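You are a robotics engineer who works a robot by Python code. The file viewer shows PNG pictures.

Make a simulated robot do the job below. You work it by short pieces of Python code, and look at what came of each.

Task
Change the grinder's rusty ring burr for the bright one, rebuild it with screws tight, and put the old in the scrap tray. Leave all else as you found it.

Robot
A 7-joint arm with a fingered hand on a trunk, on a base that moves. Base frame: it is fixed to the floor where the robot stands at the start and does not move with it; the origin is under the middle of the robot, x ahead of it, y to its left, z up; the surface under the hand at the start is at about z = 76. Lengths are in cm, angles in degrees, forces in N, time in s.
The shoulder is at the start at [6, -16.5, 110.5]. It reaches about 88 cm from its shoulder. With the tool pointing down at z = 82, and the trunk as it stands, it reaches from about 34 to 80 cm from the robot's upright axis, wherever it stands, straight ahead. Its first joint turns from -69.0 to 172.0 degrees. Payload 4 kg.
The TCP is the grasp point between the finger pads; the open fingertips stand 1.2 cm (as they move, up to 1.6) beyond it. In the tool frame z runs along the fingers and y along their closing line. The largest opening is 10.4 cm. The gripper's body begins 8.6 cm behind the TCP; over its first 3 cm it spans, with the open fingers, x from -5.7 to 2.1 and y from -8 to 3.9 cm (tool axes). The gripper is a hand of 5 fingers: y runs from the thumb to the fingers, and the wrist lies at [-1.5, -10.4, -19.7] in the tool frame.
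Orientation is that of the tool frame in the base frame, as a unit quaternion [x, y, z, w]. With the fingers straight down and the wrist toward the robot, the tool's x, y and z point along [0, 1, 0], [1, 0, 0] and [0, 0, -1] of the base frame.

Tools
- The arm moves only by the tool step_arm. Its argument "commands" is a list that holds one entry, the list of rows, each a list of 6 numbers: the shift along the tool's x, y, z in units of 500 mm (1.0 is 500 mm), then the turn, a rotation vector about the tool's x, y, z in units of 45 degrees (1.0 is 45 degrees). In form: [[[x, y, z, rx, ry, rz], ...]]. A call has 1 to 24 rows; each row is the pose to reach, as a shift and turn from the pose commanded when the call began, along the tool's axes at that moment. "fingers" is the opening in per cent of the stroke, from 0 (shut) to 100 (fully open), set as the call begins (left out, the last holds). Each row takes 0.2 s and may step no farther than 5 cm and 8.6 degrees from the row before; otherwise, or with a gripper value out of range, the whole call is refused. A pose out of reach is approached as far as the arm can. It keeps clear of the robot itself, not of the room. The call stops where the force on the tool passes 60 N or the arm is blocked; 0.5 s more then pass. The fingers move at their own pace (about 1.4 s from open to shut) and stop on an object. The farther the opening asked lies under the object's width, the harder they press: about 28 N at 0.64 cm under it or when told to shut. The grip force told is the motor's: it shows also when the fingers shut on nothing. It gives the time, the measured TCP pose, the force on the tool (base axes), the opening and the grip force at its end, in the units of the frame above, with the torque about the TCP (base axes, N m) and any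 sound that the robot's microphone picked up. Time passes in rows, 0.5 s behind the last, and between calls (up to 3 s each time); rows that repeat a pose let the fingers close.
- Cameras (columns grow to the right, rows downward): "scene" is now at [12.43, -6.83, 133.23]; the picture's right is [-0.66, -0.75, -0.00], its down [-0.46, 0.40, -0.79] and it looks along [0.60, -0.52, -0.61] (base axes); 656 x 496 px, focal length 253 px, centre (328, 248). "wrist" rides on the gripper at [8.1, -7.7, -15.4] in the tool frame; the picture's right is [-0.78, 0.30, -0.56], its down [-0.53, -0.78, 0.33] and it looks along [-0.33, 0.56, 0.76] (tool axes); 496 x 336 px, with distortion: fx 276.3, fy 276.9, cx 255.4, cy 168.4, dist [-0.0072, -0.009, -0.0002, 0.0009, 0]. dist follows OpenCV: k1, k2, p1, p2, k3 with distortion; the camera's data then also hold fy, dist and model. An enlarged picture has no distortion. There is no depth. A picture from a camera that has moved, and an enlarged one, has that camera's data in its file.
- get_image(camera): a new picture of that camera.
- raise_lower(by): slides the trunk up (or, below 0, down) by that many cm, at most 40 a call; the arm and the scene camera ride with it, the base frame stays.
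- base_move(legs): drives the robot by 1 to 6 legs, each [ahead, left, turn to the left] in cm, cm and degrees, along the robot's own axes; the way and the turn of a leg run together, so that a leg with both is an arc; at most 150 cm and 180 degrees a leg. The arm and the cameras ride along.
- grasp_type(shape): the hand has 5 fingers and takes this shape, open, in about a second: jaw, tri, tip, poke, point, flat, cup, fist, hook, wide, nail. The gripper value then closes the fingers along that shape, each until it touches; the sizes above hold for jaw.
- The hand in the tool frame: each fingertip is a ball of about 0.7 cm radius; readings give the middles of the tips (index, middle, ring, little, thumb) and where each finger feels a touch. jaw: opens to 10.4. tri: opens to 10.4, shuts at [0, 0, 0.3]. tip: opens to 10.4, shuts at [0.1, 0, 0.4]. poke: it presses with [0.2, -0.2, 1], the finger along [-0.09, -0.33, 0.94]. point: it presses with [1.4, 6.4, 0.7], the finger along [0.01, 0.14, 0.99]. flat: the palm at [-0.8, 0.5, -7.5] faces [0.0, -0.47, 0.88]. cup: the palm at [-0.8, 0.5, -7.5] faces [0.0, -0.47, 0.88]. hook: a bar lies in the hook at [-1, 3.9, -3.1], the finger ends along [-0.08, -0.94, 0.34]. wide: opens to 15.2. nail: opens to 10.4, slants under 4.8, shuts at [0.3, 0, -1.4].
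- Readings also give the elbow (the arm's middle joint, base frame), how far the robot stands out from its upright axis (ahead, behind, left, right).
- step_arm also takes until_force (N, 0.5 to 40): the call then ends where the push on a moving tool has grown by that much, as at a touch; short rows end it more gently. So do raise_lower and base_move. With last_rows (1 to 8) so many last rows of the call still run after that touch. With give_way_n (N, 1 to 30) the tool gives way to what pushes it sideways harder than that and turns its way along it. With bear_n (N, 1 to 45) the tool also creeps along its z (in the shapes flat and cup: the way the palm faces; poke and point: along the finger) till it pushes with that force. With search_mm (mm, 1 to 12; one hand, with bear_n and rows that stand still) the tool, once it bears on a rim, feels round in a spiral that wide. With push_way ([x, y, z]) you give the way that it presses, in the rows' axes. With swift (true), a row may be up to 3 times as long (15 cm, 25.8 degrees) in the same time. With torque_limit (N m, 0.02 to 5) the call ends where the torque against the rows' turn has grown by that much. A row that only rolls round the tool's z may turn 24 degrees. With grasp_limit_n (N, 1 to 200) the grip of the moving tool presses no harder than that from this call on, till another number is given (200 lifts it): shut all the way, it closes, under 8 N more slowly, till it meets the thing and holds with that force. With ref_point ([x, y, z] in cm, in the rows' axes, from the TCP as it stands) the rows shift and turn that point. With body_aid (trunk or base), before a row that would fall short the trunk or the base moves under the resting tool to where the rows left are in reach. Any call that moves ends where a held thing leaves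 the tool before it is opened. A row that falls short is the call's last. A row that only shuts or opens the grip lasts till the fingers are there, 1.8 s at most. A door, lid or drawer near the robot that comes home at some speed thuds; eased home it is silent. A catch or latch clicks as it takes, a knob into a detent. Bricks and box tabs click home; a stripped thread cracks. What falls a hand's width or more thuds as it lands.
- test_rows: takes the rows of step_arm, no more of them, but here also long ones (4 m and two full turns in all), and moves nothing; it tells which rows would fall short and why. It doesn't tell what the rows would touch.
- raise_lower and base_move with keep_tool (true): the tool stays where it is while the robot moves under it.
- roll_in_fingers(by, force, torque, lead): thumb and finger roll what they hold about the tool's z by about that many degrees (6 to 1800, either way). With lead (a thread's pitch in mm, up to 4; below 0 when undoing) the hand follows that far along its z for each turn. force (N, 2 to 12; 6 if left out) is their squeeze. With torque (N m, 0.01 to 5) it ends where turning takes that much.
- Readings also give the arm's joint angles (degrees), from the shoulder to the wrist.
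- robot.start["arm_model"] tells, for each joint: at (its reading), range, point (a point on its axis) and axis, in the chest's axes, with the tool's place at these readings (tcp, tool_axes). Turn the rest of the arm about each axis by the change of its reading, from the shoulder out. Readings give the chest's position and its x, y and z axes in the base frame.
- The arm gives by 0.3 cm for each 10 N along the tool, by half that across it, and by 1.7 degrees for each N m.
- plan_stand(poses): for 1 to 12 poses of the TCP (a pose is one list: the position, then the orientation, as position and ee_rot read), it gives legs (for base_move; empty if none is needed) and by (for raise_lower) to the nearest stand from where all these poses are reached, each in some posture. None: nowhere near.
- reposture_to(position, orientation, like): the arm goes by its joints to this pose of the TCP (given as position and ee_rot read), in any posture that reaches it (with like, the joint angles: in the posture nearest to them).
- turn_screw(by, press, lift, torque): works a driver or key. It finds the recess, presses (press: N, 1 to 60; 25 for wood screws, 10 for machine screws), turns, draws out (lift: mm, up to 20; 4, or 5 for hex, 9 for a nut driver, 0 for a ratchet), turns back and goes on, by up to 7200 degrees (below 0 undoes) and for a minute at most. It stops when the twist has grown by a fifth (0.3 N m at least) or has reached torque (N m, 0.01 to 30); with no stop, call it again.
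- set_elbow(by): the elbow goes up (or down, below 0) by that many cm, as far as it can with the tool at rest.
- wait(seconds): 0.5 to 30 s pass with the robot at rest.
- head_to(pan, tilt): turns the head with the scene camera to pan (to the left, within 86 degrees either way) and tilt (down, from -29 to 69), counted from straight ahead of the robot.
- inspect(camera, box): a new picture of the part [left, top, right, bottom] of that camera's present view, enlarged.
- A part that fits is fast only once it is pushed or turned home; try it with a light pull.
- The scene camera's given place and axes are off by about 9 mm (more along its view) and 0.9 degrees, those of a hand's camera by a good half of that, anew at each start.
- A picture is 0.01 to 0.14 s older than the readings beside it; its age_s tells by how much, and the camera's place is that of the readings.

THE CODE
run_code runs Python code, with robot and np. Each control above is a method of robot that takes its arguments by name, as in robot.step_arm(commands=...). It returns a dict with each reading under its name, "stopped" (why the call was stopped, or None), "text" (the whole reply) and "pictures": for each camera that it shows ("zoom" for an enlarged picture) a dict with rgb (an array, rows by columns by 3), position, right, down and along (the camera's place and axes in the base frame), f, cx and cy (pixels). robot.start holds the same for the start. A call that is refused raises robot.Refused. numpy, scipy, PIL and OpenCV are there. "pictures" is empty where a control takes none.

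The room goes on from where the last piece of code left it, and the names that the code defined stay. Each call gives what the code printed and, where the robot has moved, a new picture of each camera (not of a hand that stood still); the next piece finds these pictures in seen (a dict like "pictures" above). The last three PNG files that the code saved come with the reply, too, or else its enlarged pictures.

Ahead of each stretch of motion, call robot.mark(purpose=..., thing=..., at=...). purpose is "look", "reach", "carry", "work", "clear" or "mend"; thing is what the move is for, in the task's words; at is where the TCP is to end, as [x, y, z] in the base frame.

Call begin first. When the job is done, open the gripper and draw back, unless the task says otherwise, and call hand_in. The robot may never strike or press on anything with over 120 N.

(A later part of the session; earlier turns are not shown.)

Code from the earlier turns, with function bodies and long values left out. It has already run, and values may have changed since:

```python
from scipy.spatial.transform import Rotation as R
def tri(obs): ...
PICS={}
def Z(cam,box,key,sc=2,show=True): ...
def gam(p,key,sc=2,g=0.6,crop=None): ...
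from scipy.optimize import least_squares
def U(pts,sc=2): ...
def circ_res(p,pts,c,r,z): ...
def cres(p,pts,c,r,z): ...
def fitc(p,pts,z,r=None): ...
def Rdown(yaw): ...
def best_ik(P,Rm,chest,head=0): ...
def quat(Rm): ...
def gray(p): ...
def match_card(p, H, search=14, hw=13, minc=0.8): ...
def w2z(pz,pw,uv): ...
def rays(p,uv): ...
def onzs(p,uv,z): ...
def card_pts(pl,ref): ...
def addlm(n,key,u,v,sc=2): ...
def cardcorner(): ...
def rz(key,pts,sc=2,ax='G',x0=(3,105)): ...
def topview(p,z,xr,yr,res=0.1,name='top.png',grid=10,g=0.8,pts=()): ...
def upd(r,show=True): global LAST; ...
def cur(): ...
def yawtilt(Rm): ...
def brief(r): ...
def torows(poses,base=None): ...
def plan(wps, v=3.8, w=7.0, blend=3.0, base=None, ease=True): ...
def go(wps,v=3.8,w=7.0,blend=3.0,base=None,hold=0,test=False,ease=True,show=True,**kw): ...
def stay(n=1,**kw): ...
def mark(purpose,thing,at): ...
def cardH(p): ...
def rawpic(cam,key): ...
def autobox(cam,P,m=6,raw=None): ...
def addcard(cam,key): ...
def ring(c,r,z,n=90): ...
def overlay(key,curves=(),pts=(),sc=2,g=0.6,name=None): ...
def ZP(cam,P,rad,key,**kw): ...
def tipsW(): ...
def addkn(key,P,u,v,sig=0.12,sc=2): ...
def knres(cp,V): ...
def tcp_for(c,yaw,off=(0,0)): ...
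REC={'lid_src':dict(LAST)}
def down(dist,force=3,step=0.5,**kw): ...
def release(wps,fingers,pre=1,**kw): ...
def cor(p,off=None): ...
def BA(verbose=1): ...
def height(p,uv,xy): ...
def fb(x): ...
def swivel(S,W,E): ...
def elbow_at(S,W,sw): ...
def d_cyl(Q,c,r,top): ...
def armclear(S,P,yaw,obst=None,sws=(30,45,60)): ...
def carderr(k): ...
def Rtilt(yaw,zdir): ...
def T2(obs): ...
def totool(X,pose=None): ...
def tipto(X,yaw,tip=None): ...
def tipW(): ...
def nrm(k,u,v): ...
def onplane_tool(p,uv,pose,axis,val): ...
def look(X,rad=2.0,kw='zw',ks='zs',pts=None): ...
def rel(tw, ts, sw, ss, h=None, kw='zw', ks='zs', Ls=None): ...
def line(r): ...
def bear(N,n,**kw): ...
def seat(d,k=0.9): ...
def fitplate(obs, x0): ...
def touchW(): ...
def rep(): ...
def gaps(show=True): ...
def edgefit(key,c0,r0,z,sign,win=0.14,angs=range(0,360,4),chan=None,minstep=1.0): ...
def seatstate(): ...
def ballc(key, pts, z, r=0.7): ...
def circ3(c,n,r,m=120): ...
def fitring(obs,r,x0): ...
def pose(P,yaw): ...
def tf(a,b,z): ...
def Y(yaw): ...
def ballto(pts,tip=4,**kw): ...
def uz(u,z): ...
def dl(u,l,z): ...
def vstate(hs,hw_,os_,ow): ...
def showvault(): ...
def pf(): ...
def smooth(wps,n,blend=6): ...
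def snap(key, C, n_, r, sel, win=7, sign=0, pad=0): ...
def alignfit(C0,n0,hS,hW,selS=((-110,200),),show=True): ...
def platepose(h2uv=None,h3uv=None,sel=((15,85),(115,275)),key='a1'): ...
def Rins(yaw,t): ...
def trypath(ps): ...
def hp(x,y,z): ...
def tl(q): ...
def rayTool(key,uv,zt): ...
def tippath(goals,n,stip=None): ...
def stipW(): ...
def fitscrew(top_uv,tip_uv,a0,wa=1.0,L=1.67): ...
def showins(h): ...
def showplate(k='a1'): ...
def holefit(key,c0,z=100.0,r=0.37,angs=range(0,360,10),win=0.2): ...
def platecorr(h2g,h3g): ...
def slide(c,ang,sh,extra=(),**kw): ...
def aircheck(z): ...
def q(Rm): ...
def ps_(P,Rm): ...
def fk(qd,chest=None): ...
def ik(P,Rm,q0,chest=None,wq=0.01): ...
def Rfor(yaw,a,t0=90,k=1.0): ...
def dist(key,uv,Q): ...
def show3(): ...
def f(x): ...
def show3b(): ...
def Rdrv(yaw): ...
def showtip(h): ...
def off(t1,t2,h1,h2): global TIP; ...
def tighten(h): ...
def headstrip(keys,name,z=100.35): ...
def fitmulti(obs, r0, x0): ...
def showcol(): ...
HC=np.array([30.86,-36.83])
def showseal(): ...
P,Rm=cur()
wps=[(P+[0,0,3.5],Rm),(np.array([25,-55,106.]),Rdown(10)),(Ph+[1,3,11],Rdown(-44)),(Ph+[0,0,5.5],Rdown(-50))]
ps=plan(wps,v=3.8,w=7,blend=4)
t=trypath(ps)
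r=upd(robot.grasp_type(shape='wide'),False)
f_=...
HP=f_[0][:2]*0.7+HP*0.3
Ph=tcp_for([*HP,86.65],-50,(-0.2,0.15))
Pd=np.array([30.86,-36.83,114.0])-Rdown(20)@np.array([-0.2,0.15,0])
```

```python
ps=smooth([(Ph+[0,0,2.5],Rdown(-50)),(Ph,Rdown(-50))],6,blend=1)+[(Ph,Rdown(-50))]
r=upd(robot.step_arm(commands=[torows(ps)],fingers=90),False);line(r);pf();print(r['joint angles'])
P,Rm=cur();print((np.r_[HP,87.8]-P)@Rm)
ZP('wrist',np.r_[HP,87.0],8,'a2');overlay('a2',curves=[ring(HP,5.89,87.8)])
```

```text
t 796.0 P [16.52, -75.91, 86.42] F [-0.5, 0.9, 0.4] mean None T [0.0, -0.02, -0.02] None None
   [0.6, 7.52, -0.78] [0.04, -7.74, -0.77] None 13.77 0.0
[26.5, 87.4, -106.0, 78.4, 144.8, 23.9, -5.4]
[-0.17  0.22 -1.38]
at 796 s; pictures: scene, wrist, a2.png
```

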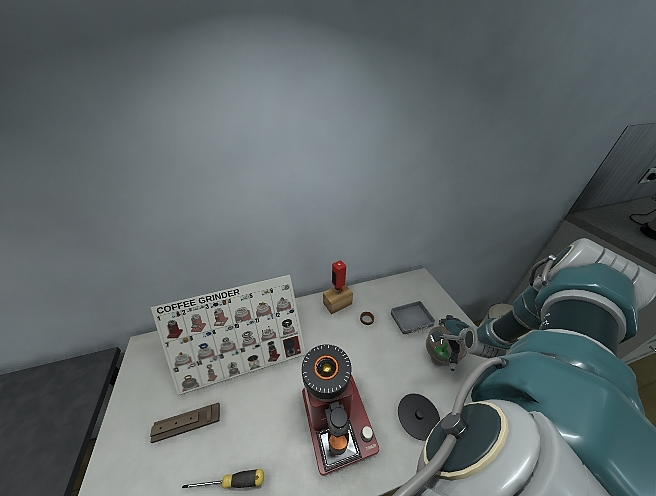

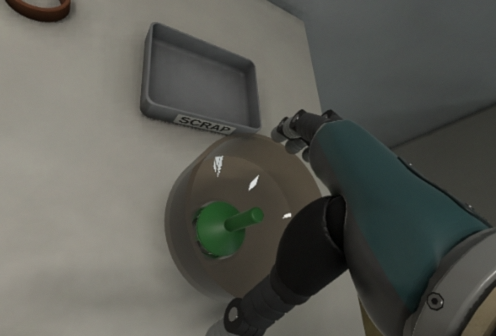

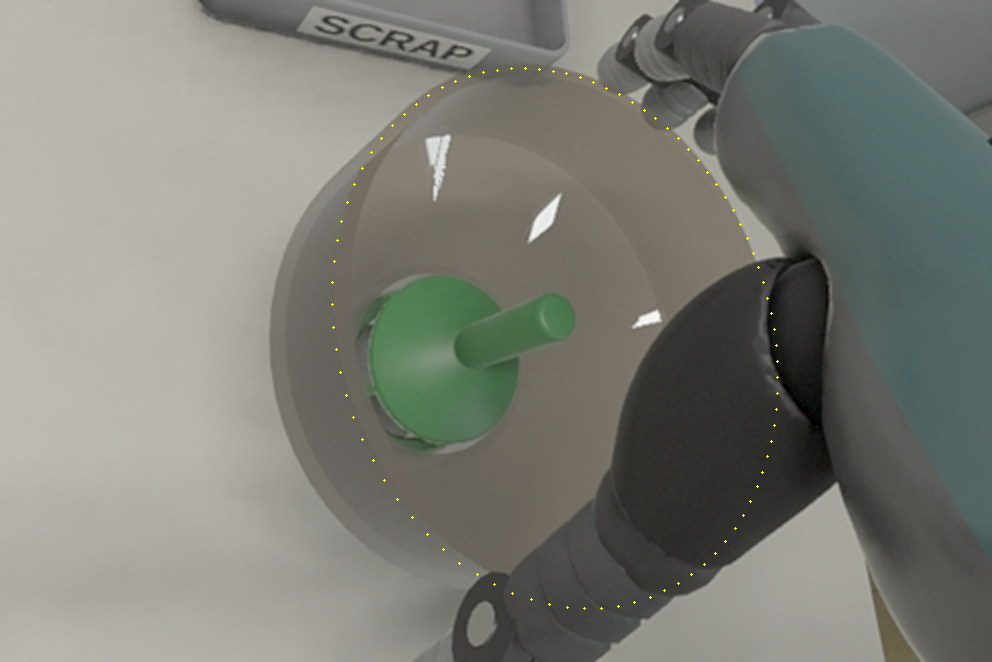

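```python
mark('work','hopper',cur()[0])
r=upd(robot.step_arm(commands=[[[0]*6]*9],fingers=64,grasp_limit_n=22),False);line(r);pf()
REC['hop_src2']=r
ZP('wrist',np.r_[HP,87.0],8,'b2')
if r['finger_force']>19:
    mark('carry','hopper',[30.74,-36.58,110.4])
    P,Rm=cur()
    r=upd(robot.step_arm(commands=[torows(smooth([(P+[0,0,4],Rm)],5))]),False);line(r);pf()
P,Rm=cur()
HO=np.array([-0.2,0.15,-1.3]);c0=P+Rm@HO
ZP('wrist',c0-[0,0,0.8],8,'a2');overlay('a2',curves=[ring(c0[:2],5.89,c0[2])]);overlay('b2',curves=[ring(HP,5.89,87.8)])
```

```text
t 798.8 P [16.43, -75.86, 86.65] F [-1.3, 1.1, 5.6] mean [-0.18, 0.38, 3.05] T [0.07, 0.02, -0.03] None None
   [0.65, 6.54, -0.03] [0.04, -6.48, -0.09] [[0.74, 5.83, -1.15], [-1.05, 5.92, 0.24], [-2.48, 5.53, -0.14], None, [-0.06, -5.93, -1.14]] 11.14 21.7
  t 800.3 P [16.52, -75.94, 90.54] F [-0.3, -0.4, -1.4] mean None T [0.02, 0.0, 0.0] None None
   [0.71, 6.81, -0.09] [0.01, -6.51, 0.05] [[0.79, 5.98, -1.02], [-0.96, 5.99, 0.28], [-2.48, 5.75, -0.2], None, [0.04, -5.83, -0.96]] 10.97 21.8
at 800 s; pictures: scene, wrist, a2.png, b2.png
```

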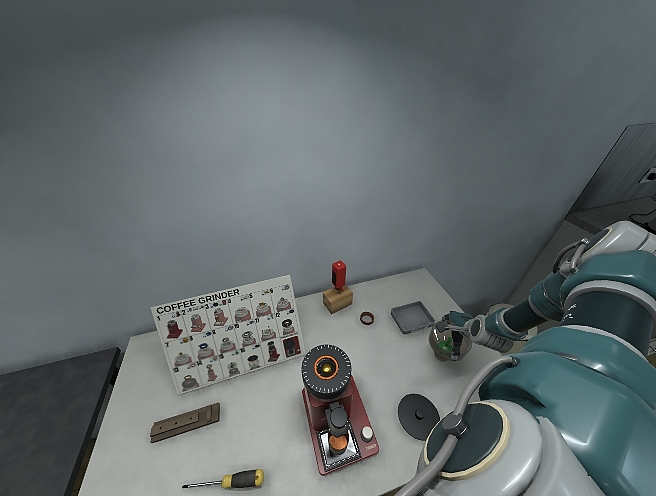

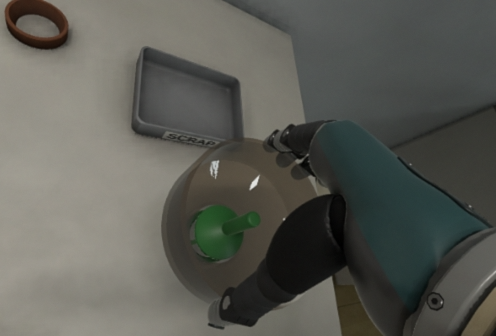

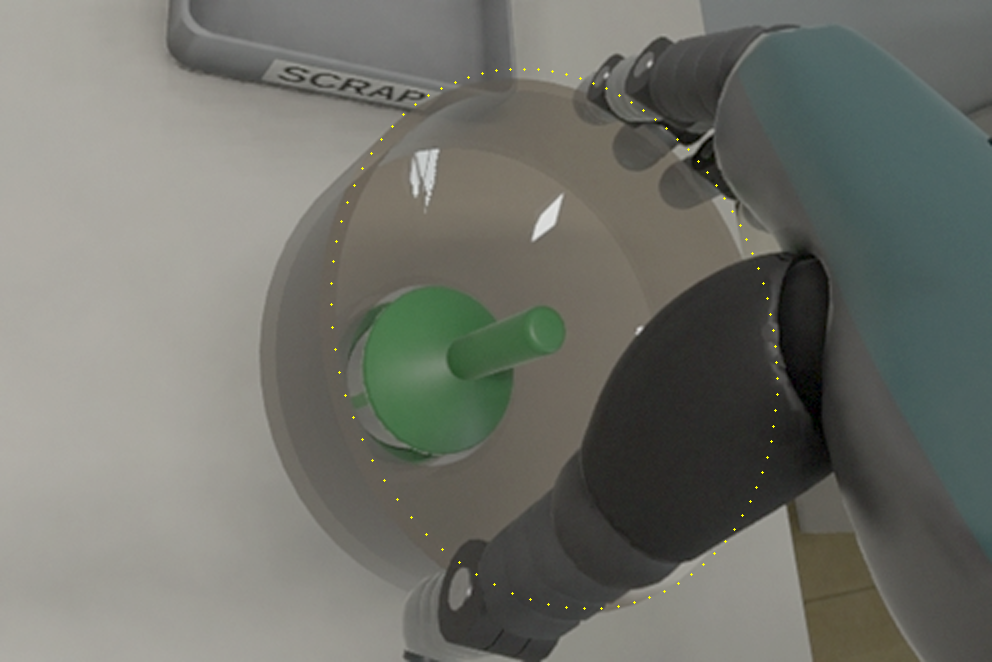

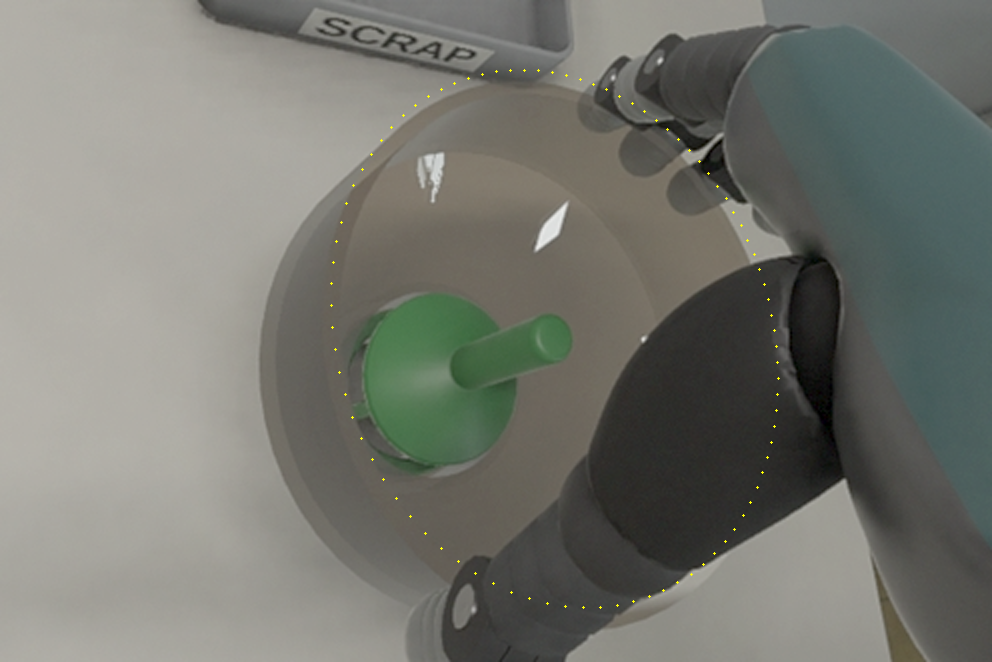

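```python
HO=np.array([-0.1,0.0,-1.1])
P,Rm=cur()
Pd=np.r_[HC,114.6]-Rdown(20)@HO
wps=[(P+[0.5,1.5,9],Rdown(-46)),(np.array([22,-62,114.5]),Rdown(-25)),(np.array([29.5,-41,117.]),Rdown(13)),(Pd+[0,-0.2,1.3],Rdown(20)),(Pd,Rdown(20))]
ps=plan(wps,v=3.2,w=6,blend=4);ps+=[ps[-1]];t=trypath(ps);print(len(ps),t)
def showhop():
    P,Rm=cur();c0=P+Rm@HO;n0=Rm@HN;print('rim',c0,'neck',c0-11.8*n0)
    for cam,k in (('wrist','a2'),('scene','a1')):
        ZP(cam,np.array([*HC,106.5]),7.5,k);overlay(k,curves=[circ3(c0,n0,5.89),circ3(c0-11.8*n0,n0,2.3),ring(HC,2.42,101.8),ring(HC,5.83,101.85)])
HN=np.array([0,0,-1.])
if t.startswith('every') and len(ps)<=24:
    r=upd(robot.step_arm(commands=[torows(ps)]),False);line(r);pf();print(r['joint angles'],r['elbow'],r['chest position'])
    showhop()
```

```text
21 every row is in reach
  t 804.7 P [31.11, -36.89, 113.75] F [0.1, -0.2, -1.6] mean None T [0.03, 0.0, 0.01] None None
   [0.61, 6.53, -0.09] [0.12, -6.5, -0.11] [[0.59, 5.93, -1.0], [-0.96, 5.88, 0.22], [-2.46, 5.67, 0.07], None, [0.04, -5.9, -1.01]] 10.97 22.0
[-23.8, 140.3, -25.1, 141.6, 148.1, 23.1, -32.9] [13.5, -49.75, 163.53] [-4.31, -11.37, 140.69]
rim [ 31.14 -36.99 114.85] neck [ 31.14 -36.95 103.05]
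at 805 s; pictures: scene, wrist, a2.png, a1.png
```

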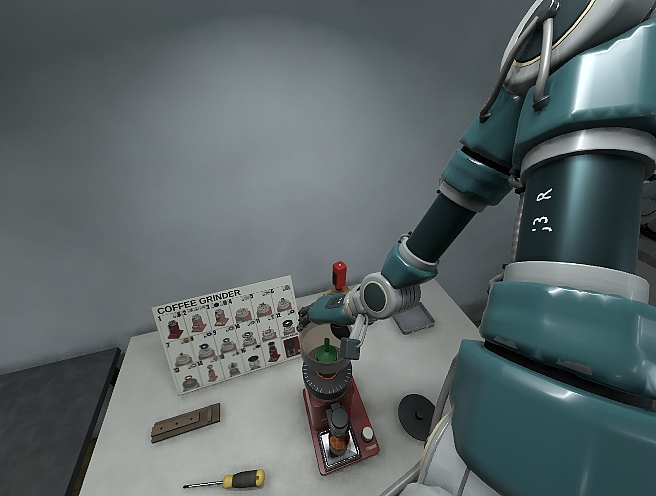

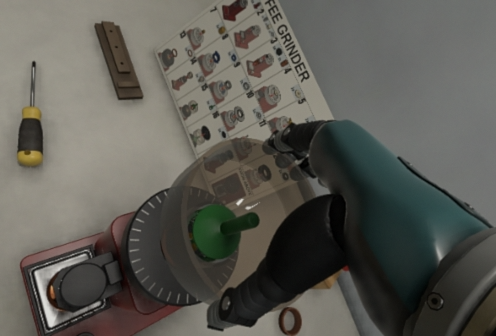

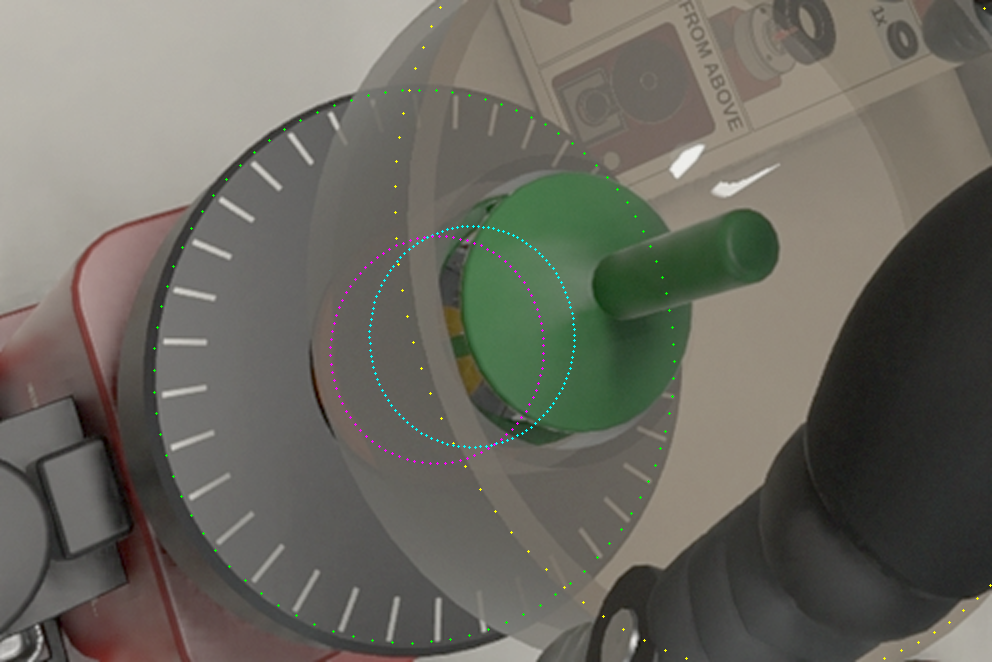

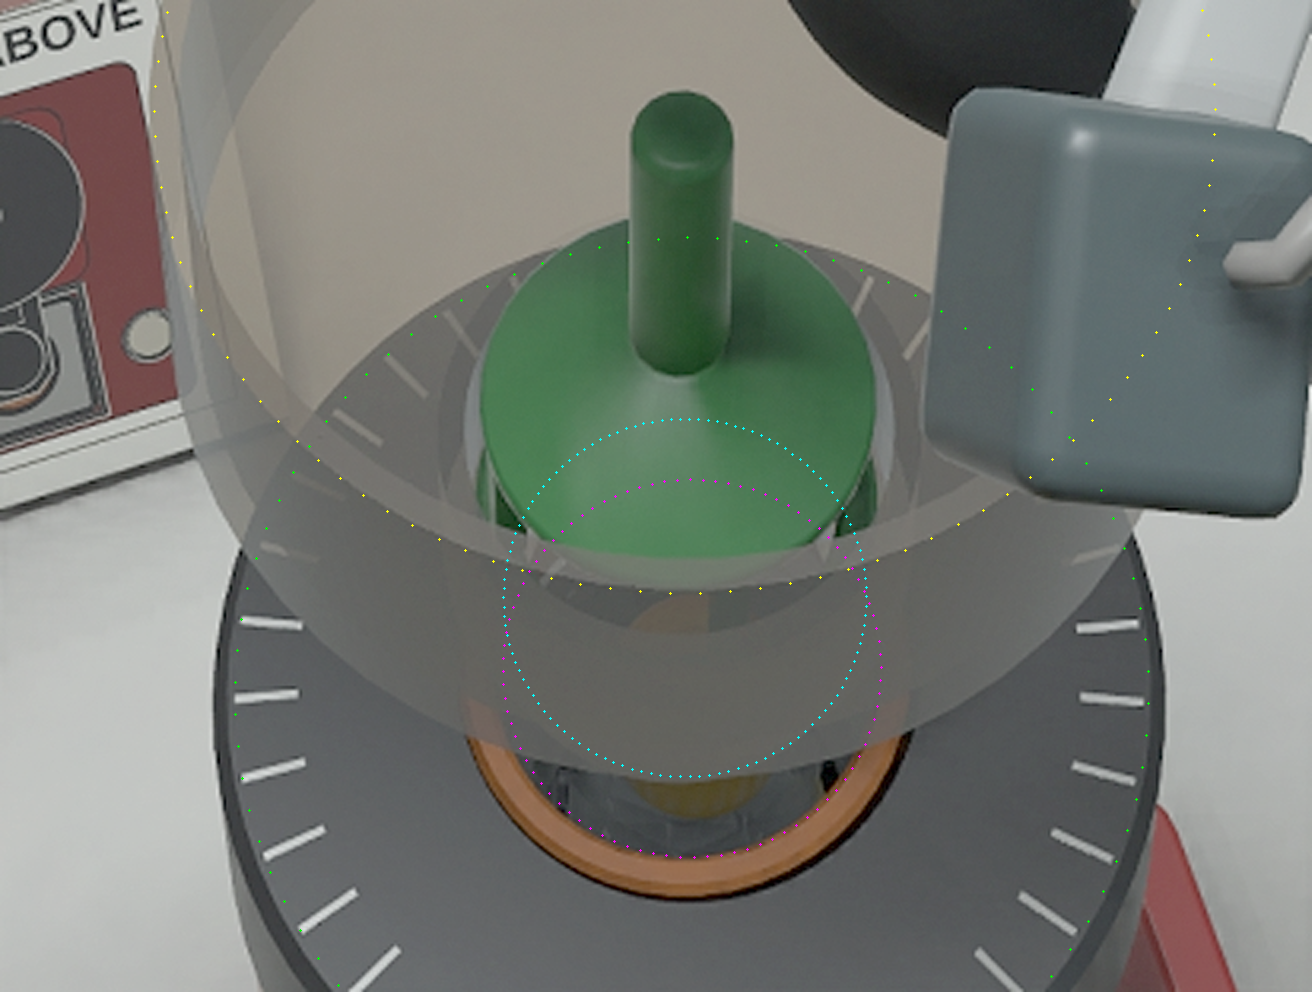

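```python
overlay('s4_hop',name='c1')
def circfit(key,pts,c,h0,r0,fixr=False):
    pc=cor(PICS[key])
    def res(x):
        Q=onzs(pc,U(pts),x[0]);return np.linalg.norm(Q[:,:2]-c,axis=1)-(r0 if fixr else x[1])
    s=least_squares(res,[h0,r0]);return s.x.round(2),np.std(s.fun).round(3)
rim=[(178,510),(300,335),(530,284),(800,370),(960,540),(993,660),(900,850),(660,925),(400,870),(220,690)]
f_=fitc(cor(PICS['s4_hop']),U(rim),111.8);print('rim',f_);c_=f_[0][:2]
print('crease',circfit('s4_hop',[(205,602),(330,490),(520,457),(750,540),(900,725)],c_,108,5.6))
print('bottom',circfit('s4_hop',[(161,700),(175,800),(260,930)],c_,108,5.89,True))
print('disc',circfit('s4_hop',[(374,830),(410,755),(480,725),(620,775),(673,880),(630,955),(545,981),(430,935)],c_,105,2.3))
print('stem',circfit('s4_hop',[(527,632),(560,601),(605,635),(572,665)],c_,110,0.5))
for cam,k in (('wrist','a2'),('scene','a1')):
    ZP(cam,np.array([*HC,112.0]),8.5,k);overlay(k)
```

```text
rim (array([ 30.93, -36.95,   5.99]), np.float64(0.06498826682528473))
crease (array([107.9 ,   5.69]), np.float64(0.051))
bottom (array([107.87,   5.89]), np.float64(0.052))
disc (array([104.99,   2.39]), np.float64(0.043))
stem (array([110.49,   0.6 ]), np.float64(0.013))
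at 805 s; pictures: c1.png, a2.png, a1.png
```

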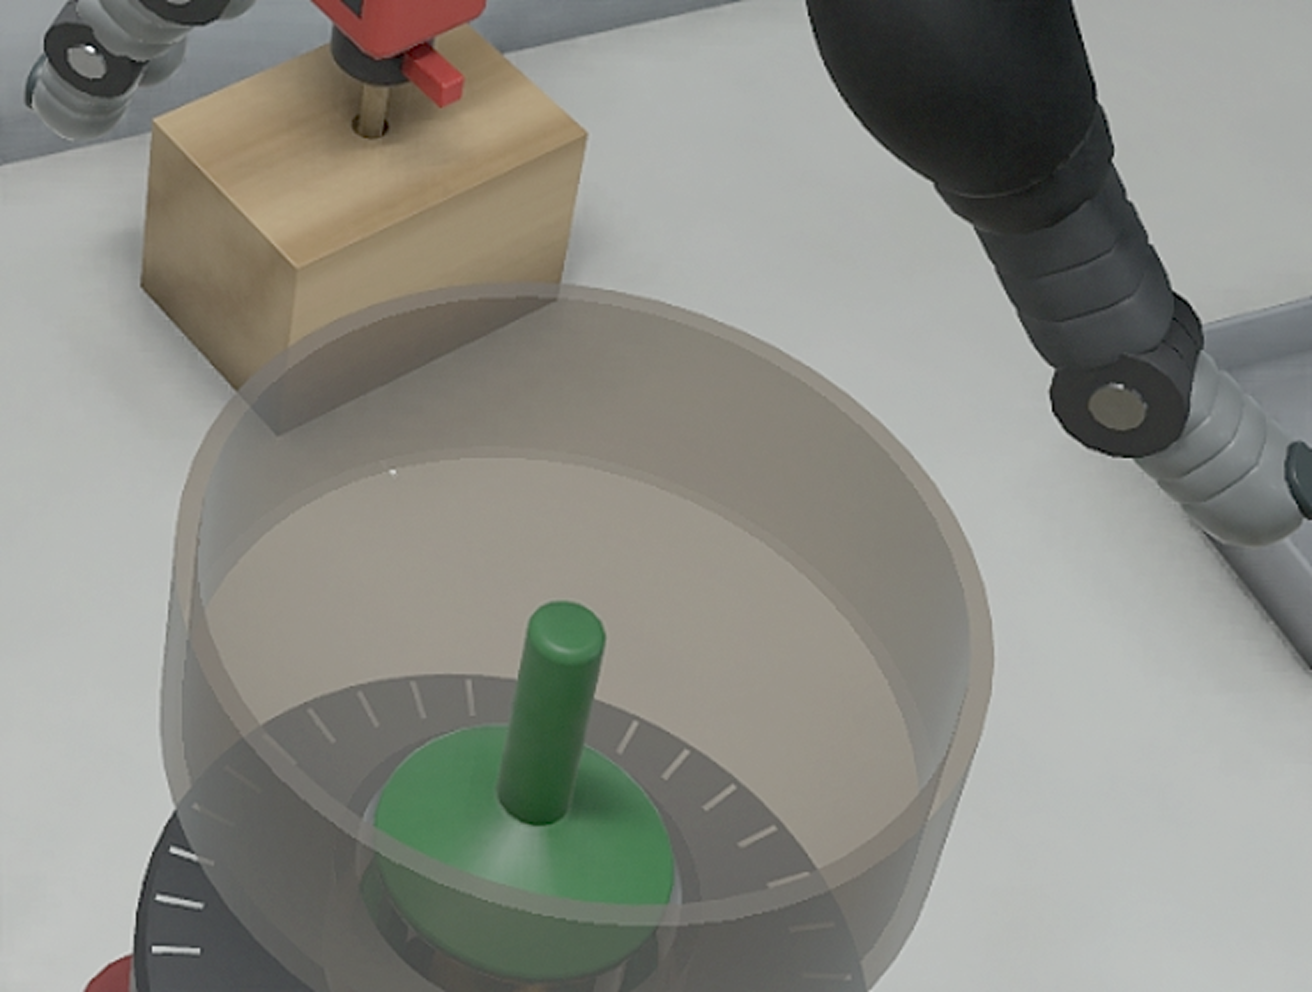

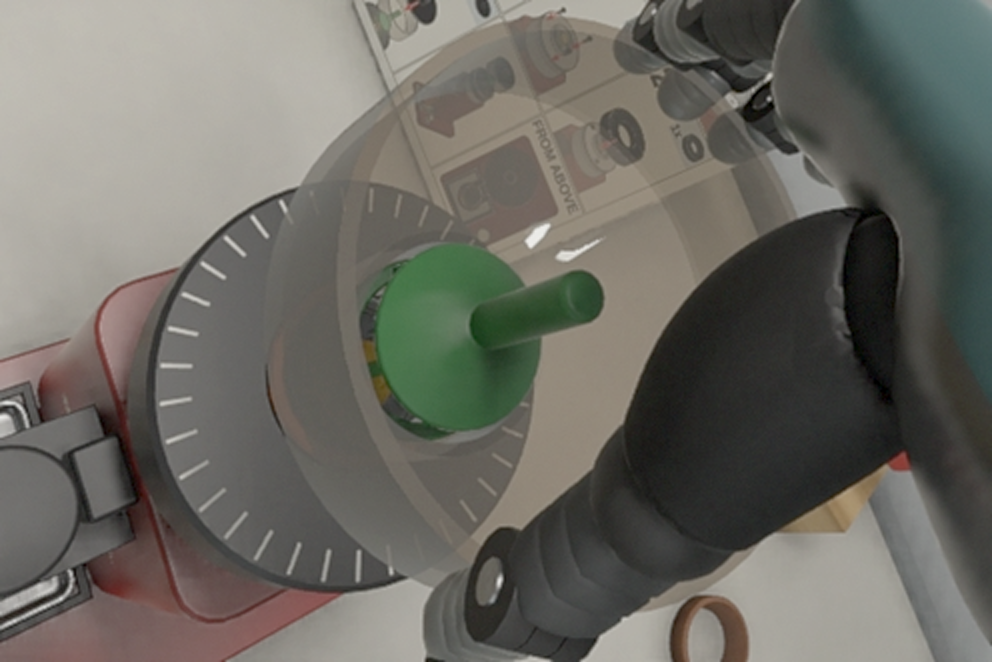

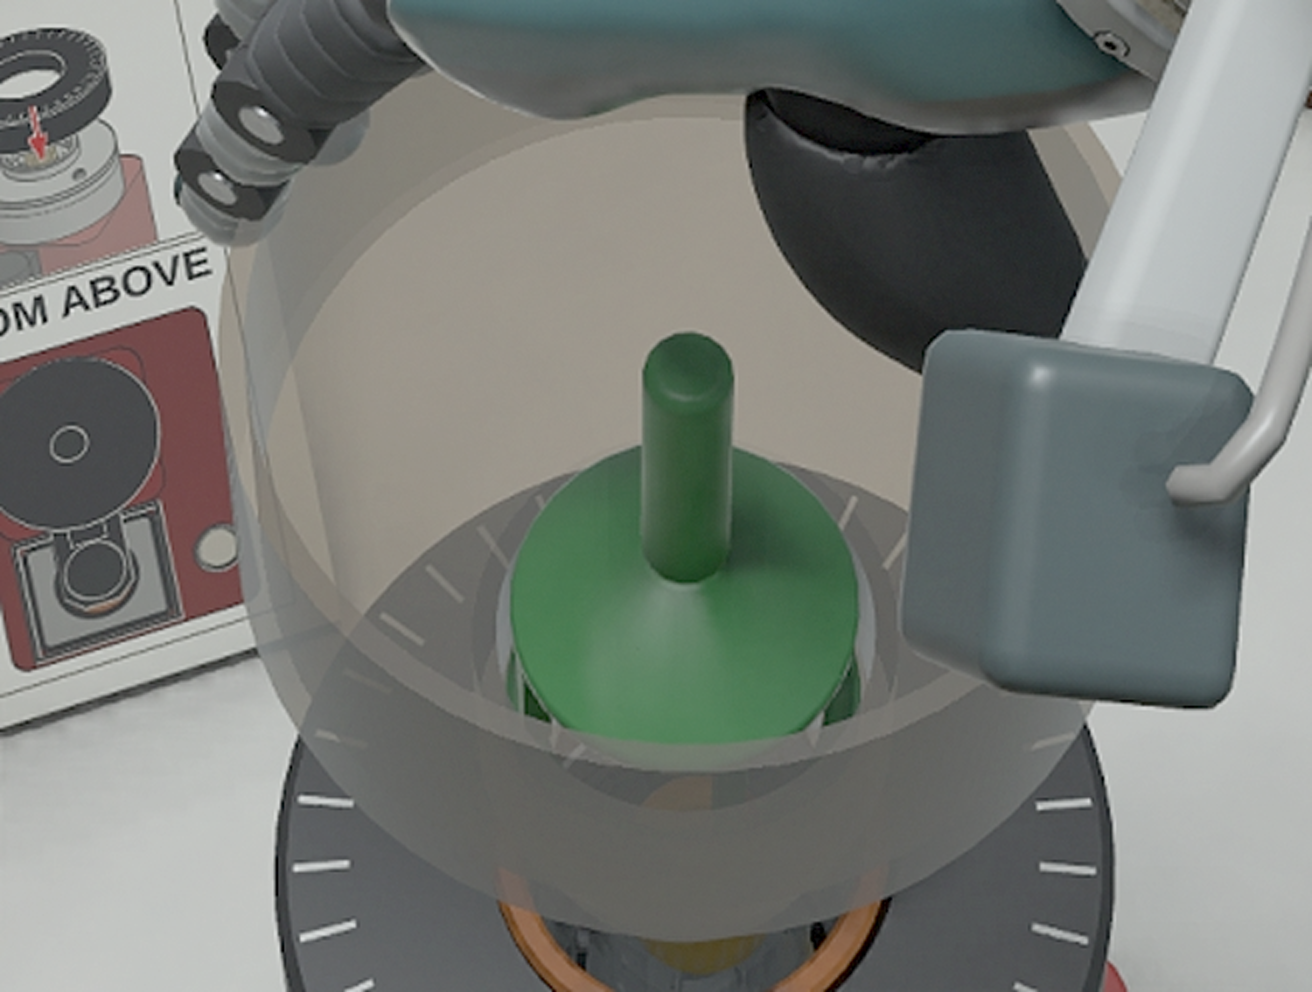

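```python
def fitaxis(obs,x0,wz=None):
    def res(x):
        c=x[:3];n=np.array([x[3],x[4],1.]);n/=np.linalg.norm(n);out=[]
        for key,pts,h,r_ in obs:
            o,d=rays(cor(PICS[key]),U(pts));cc_=c+h*n;t=((cc_-o)@n)/(d@n);Q=o+d*t[:,None]
            out+=list(np.linalg.norm(Q-cc_,axis=1)-r_) if r_>0 else list((Q-cc_)[0,:2])
        if wz: out.append(wz*(x[2]-x0[2]))
        return out
    s=least_squares(res,[*x0,0,0]);n=np.array([s.x[3],s.x[4],1.]);n/=np.linalg.norm(n)
    print('rim',s.x[:3].round(2),'n',n.round(3).tolist(),'neck',(s.x[:3]-11.8*n).round(2),'res',np.std(s.fun).round(3));return s.x[:3],n
oa=[('a1',[(219,330),(232,450),(275,560),(370,670),(500,740),(680,772),(850,750),(990,685),(1110,165)],0,5.93),
('a1',[(275,395),(340,272),(450,175),(580,125),(700,117)],-3.9,5.65),
('a1',[(250,630),(300,735),(400,845),(540,915),(680,938),(830,918),(960,860),(1060,760)],-3.95,5.93),
('a1',[(511,610),(535,520),(600,462),(790,472),(845,545),(858,620),(830,700),(535,700)],-6.8,2.37),
('a1',[(688,372)],-1.31,0)]
ob=[('a2',[(337,260),(352,165),(400,90),(480,30),(560,16),(780,185),(350,370),(385,460),(440,530)],0,5.93),
('a2',[(267,330),(275,240),(315,165),(285,430),(340,520),(400,572)],-3.95,5.93),
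('a2',[(377,335),(395,275),(455,243),(515,275),(540,350),(515,410),(465,431),(405,405)],-6.8,2.37),
('a2',[(584,296)],-1.31,0)]
P,Rm=cur();c0=P+Rm@HO
print(c0);fitaxis(oa,c0,wz=2);fitaxis(ob,c0,wz=2);hc,hn=fitaxis(oa+ob,c0,wz=1)
print('seal hole scene',fitc(cor(PICS['a1']),U([(299,800),(293,868),(301,937),(1091,802),(1096,871),(1088,941)]),101.85,5.83))
print('seal hole wrist',fitc(cor(PICS['a2']),U([(160,366),(168,327),(182,292),(201,262),(161,404),(167,443),(180,480),(199,514),(224,542),(254,564),(288,577),(323,583),(358,583)]),101.85,5.83))
```

```text
[ 31.14 -36.99 114.85]
rim [ 31.14 -36.97 114.86] n [-0.001, -0.016, 1.0] neck [ 31.15 -36.78 103.06] res 0.034
rim [ 31.19 -37.23 114.79] n [0.015, -0.027, 1.0] neck [ 31.02 -36.91 103.  ] res 0.056
rim [ 31.27 -37.12 114.59] n [0.003, -0.014, 1.0] neck [ 31.24 -36.95 102.79] res 0.083
seal hole scene (array([ 30.94, -36.88,   5.83]), np.float64(0.011669517595672514))
seal hole wrist (array([ 30.9 , -36.98,   5.83]), np.float64(0.027788621647792975))
at 805 s; pictures: none, as the robot has not moved
```

```python
P,Rm=cur()
hn=np.array([0.005,-0.02,1.]);hn/=np.linalg.norm(hn)
neck=np.array([31.10,-36.84,103.03]);NK=(neck-P)@Rm;HN=hn@Rm;HO=NK+11.8*HN
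Rn=R.from_rotvec(np.cross(hn,[0,0,1.])).as_matrix()@Rm
tgt=np.array([30.93,-36.93,102.35])
ps=smooth([(tgt-Rn@NK,Rn)],3);ps+=[ps[-1]]
r=upd(robot.step_arm(commands=[torows(ps)],until_force=4),False);line(r);pf()
P,Rm=cur();nk=P+Rm@NK;print('neck',nk,Rm@HN)
if np.linalg.norm(nk[:2]-tgt[:2])<0.17 and not r['stopped']:
    r=upd(robot.raise_lower(by=-2.7,until_force=4),False);line(r);pf()
showhop()
```

```text
t 806.5 P [30.82, -36.67, 112.95] F [-0.3, 1.0, -0.6] mean None T [0.01, 0.0, 0.0] None None
   [0.61, 6.53, -0.09] [0.12, -6.5, -0.11] [[0.65, 5.89, -0.96], [-1.01, 5.94, 0.21], [-2.52, 5.6, 0.04], None, [-0.01, -5.86, -1.02]] 10.97 22.0
neck [ 30.88 -36.82 102.23] [-0. -0.  1.]
  t 808.5 P [30.72, -36.67, 111.08] F [-1.4, -0.6, 1.6] mean None T [-0.02, 0.1, -0.01] None the force on the tool changed by as much as was asked; the commanded pose is now the measured one
   [0.67, 6.5, 0.01] [0.1, -6.64, -0.04] [[0.57, 5.96, -1.03], [-0.98, 5.96, 0.21], [-2.44, 5.59, 0.0], None, [0.04, -5.9, -1.0]] 10.98 22.0
rim [ 30.77 -36.84 112.16] neck [ 30.74 -36.8  100.36]
at 809 s; pictures: scene, wrist, a2.png, a1.png
```

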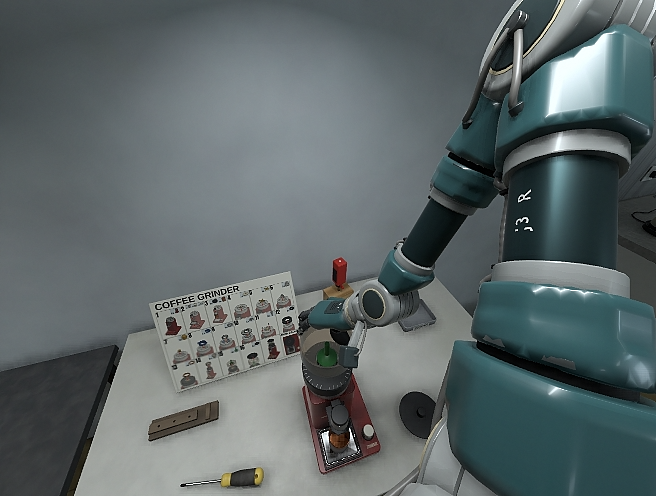

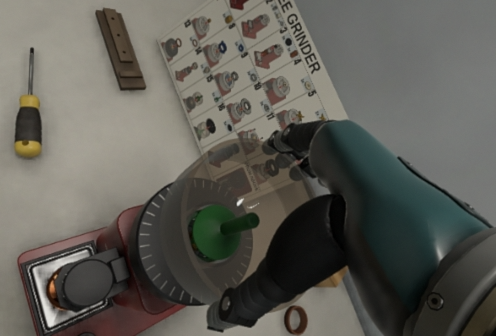

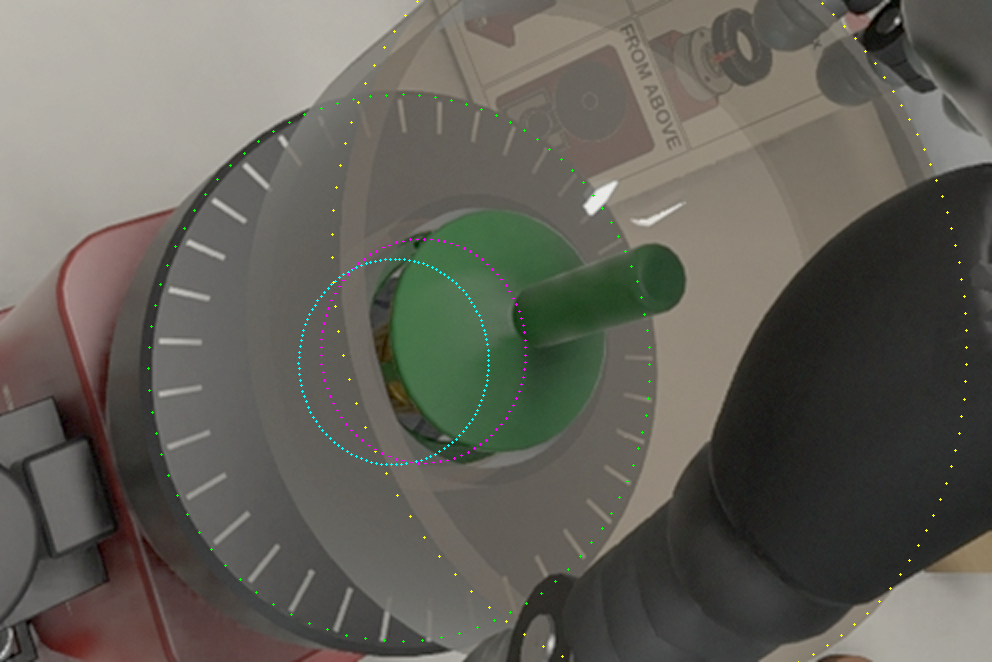

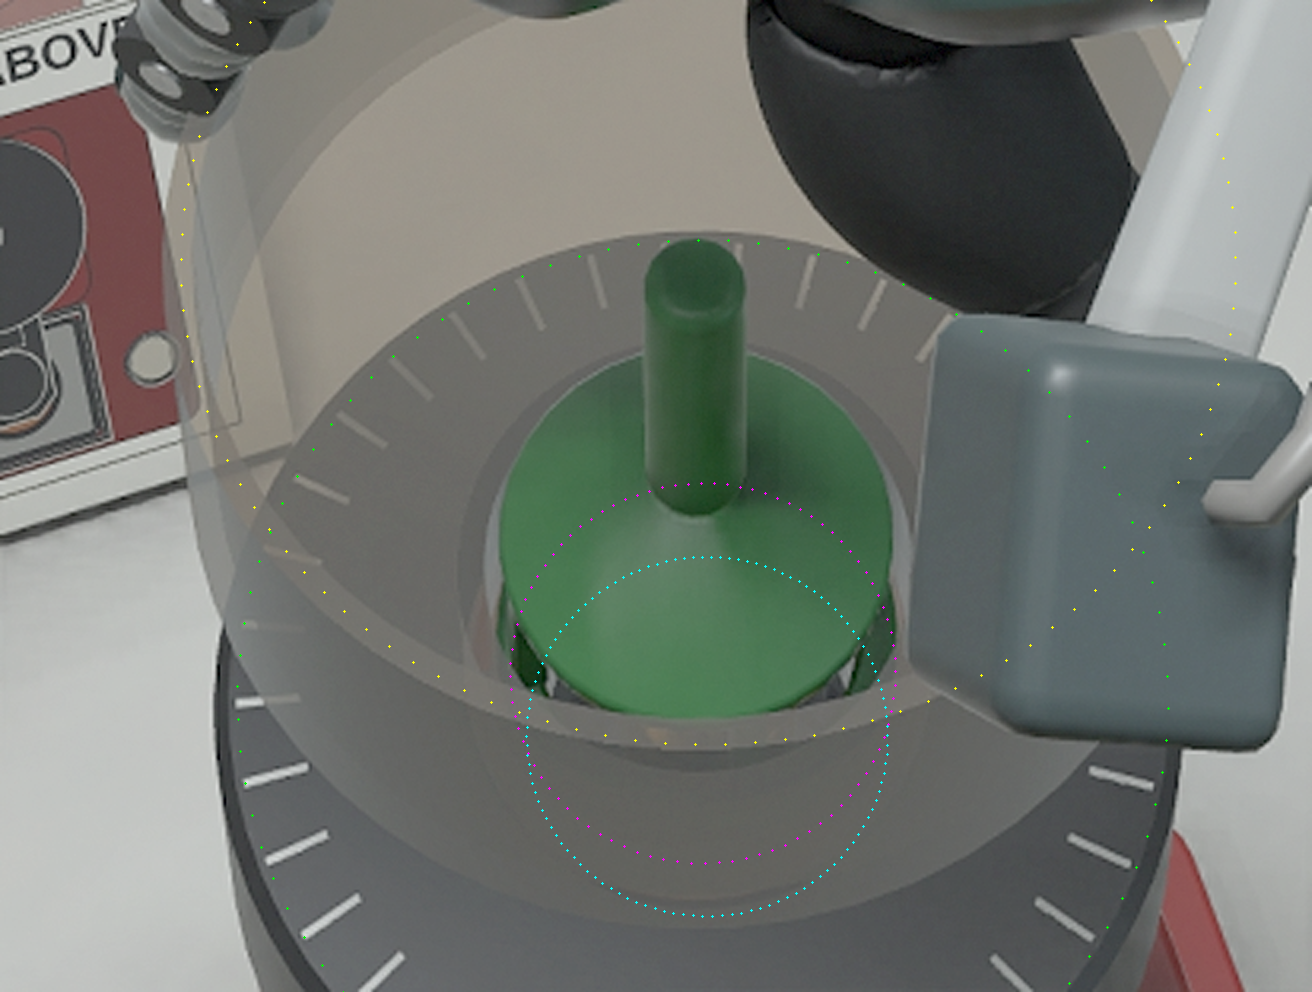

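```python
mark('work','hopper',cur()[0]-[0,0,0.3])
r=bear(10,5);pf()
showhop()
```

```text
t 809.7 P [30.83, -36.51, 110.93] F [-0.5, 0.3, 7.9] mean [-0.81, 0.24, 6.79] T [-0.07, 0.11, -0.05] None None
   [0.61, 6.39, -0.04] [0.04, -6.48, -0.02] [[0.58, 5.81, -0.96], [-0.99, 5.81, 0.33], [-2.56, 5.53, -0.24], None, [-0.04, -5.99, -0.96]] 10.94 21.8
rim [ 30.87 -36.67 112.01] neck [ 30.87 -36.68 100.21]
at 810 s; pictures: scene, wrist, a2.png, a1.png
```

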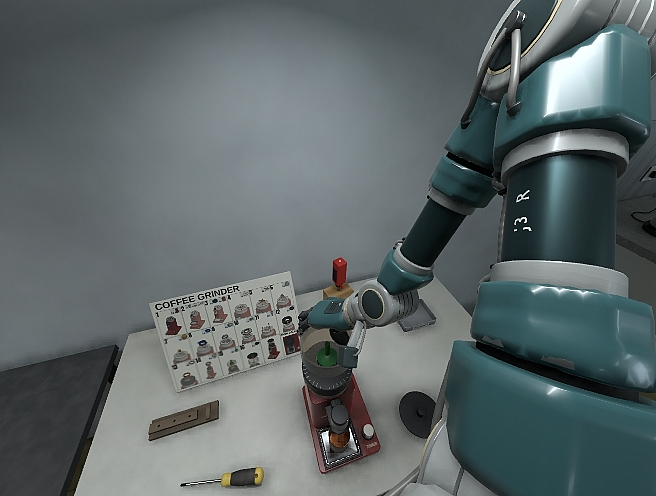

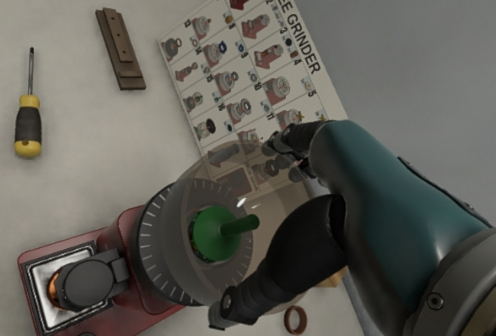

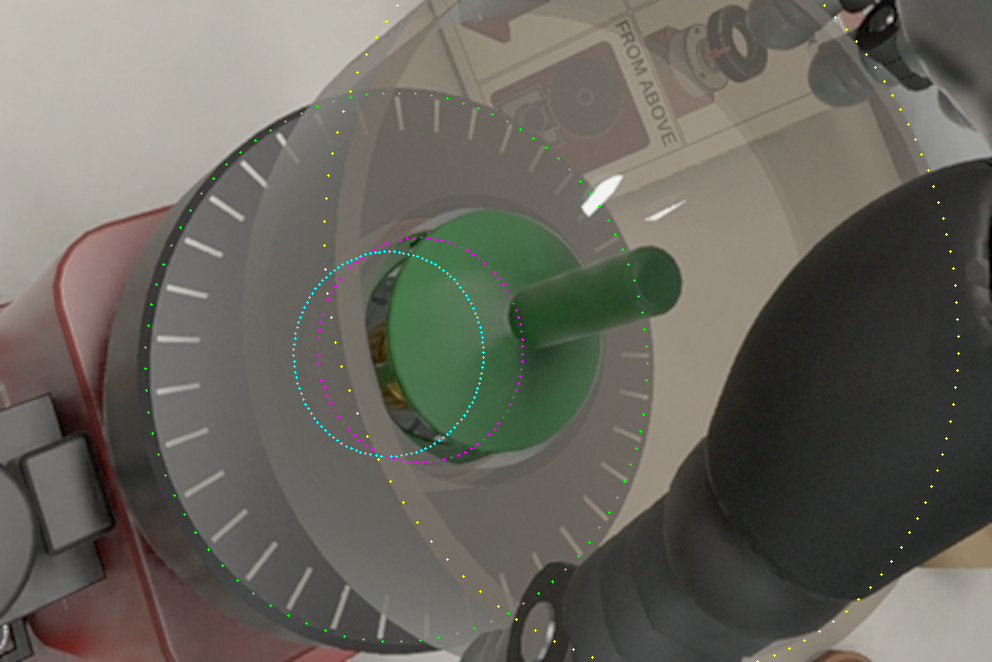

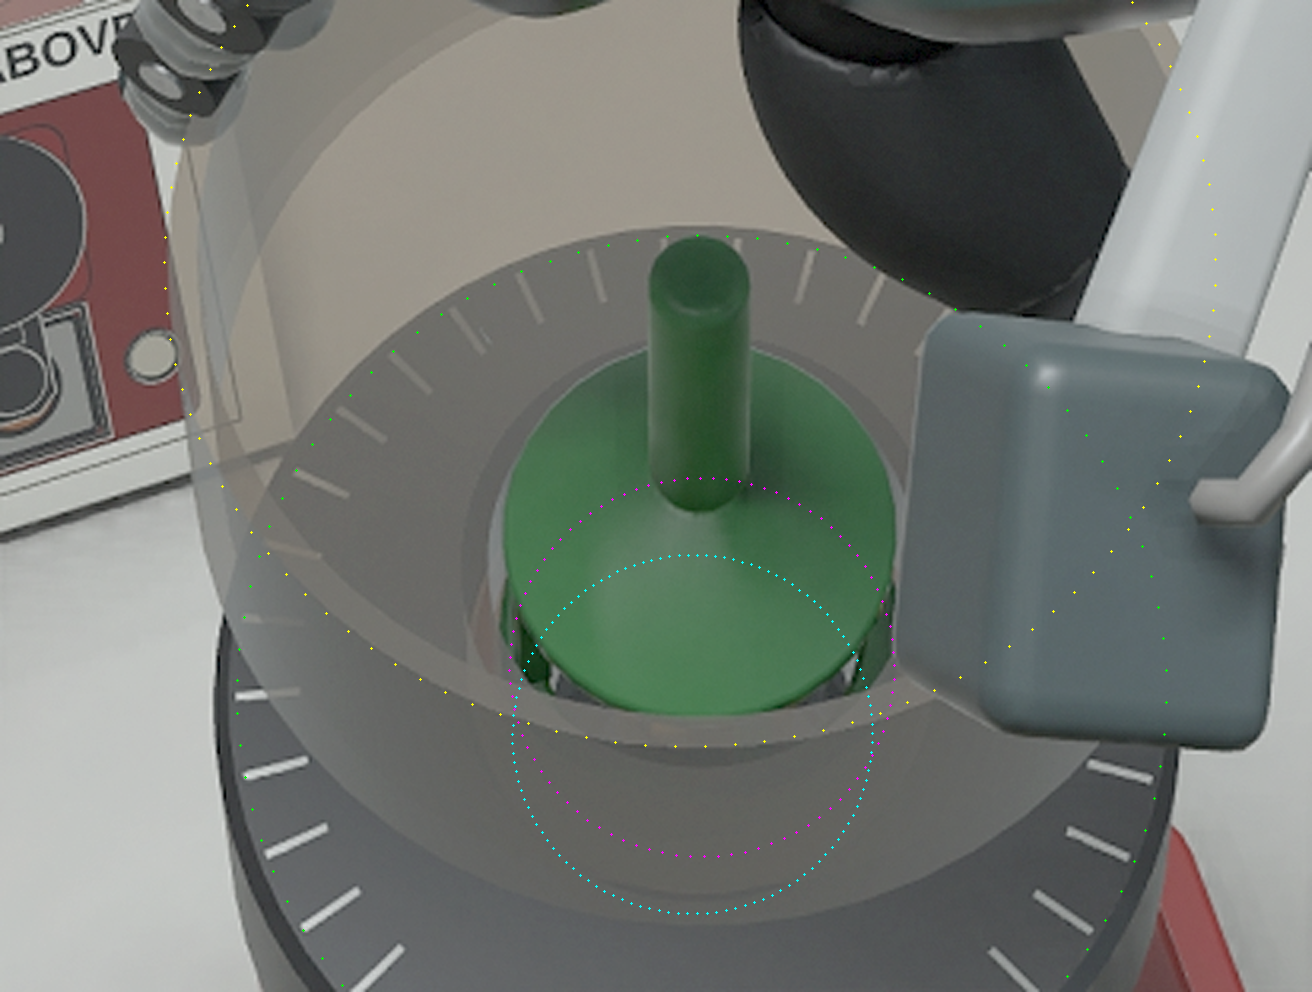

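```python
P,Rm=cur()
mark('clear','hopper',P+[0,0,3])
r=upd(robot.step_arm(commands=[[[0]*6]*2],fingers=92),False);line(r);pf()
r=upd(robot.raise_lower(by=2.7),False);line(r);pf();print(r['joint angles'],r['chest position'])
LD=np.array([11.05,-56.2])
ZP('scene',np.r_[LD,77],7,'b1');overlay('b1',curves=[ring(LD,6.0,77.0),ring(LD,1.1,79.0)])
for k in ('lid_src','lid_dst'): print(k,{kk:REC[k][kk] for kk in ('position','ee_rot','gripper_width','finger_force','fingertips','touch') if kk in REC[k]})
P,Rm=cur()
Pl=np.array([10.98,-56.15,78.4])
wps=[(P+[-0.5,-3,1.5],Rm),(np.array([22,-53,113.]),Rdown(12)),(Pl+[1,0,16],Rdown(0)),(Pl+[0,0,5],Rdown(0))]
ps=plan(wps,v=3.8,w=7,blend=5);t=trypath(ps);print(len(ps),t)
showhop()
```

```text
t 811.8 P [30.88, -36.51, 110.92] F [0.0, 0.4, 0.4] mean [-0.01, 0.3, 0.96] T [0.03, -0.02, 0.01] None None
   [0.61, 7.73, -0.98] [-0.01, -7.81, -1.03] None 14.07 0.1
  t 812.8 P [30.91, -36.54, 113.6] F [0.8, -0.6, -0.1] mean None T [0.0, -0.02, -0.01] None None
   [0.64, 7.59, -0.88] [-0.01, -7.81, -1.03] None 14.06 0.1
[-27.6, 141.6, -23.8, 142.4, 149.0, 27.4, -33.5] [-4.31, -11.35, 141.59]
lid_src {'position': [30.83, -37.03, 113.75], 'ee_rot': [0.571, 0.821, 0.002, -0.002], 'gripper_width': 1.49, 'finger_force': 8.4, 'fingertips': [[0.83, 1.75, 0.33], [-0.82, 1.56, 0.38], [-2.53, -0.68, -5.75], [-3.65, -0.76, -6.23], [0.0, -1.59, 0.31]], 'touch': [[0.73, 1.17, 0.33], [-0.66, 1.15, 0.43], None, None, [0.01, -1.0, 0.3]]}
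lid_dst {'position': [10.94, -56.12, 78.39], 'ee_rot': [0.906, 0.424, 0.002, 0.0], 'gripper_width': 1.37, 'finger_force': 12.1, 'fingertips': [[0.91, 1.53, 0.4], [-0.76, 1.45, 0.43], [-2.51, -0.45, -6.52], [-3.72, -0.59, -7.1], [-0.06, -1.59, 0.35]], 'touch': [[0.69, 1.12, 0.32], [-0.54, 1.11, 0.72], None, None, [0.13, -1.06, 0.31]]}
16 every row is in reach
rim [ 30.95 -36.71 114.68] neck [ 30.96 -36.66 102.88]
at 813 s; pictures: scene, wrist, b1.png, a2.png, a1.png
```

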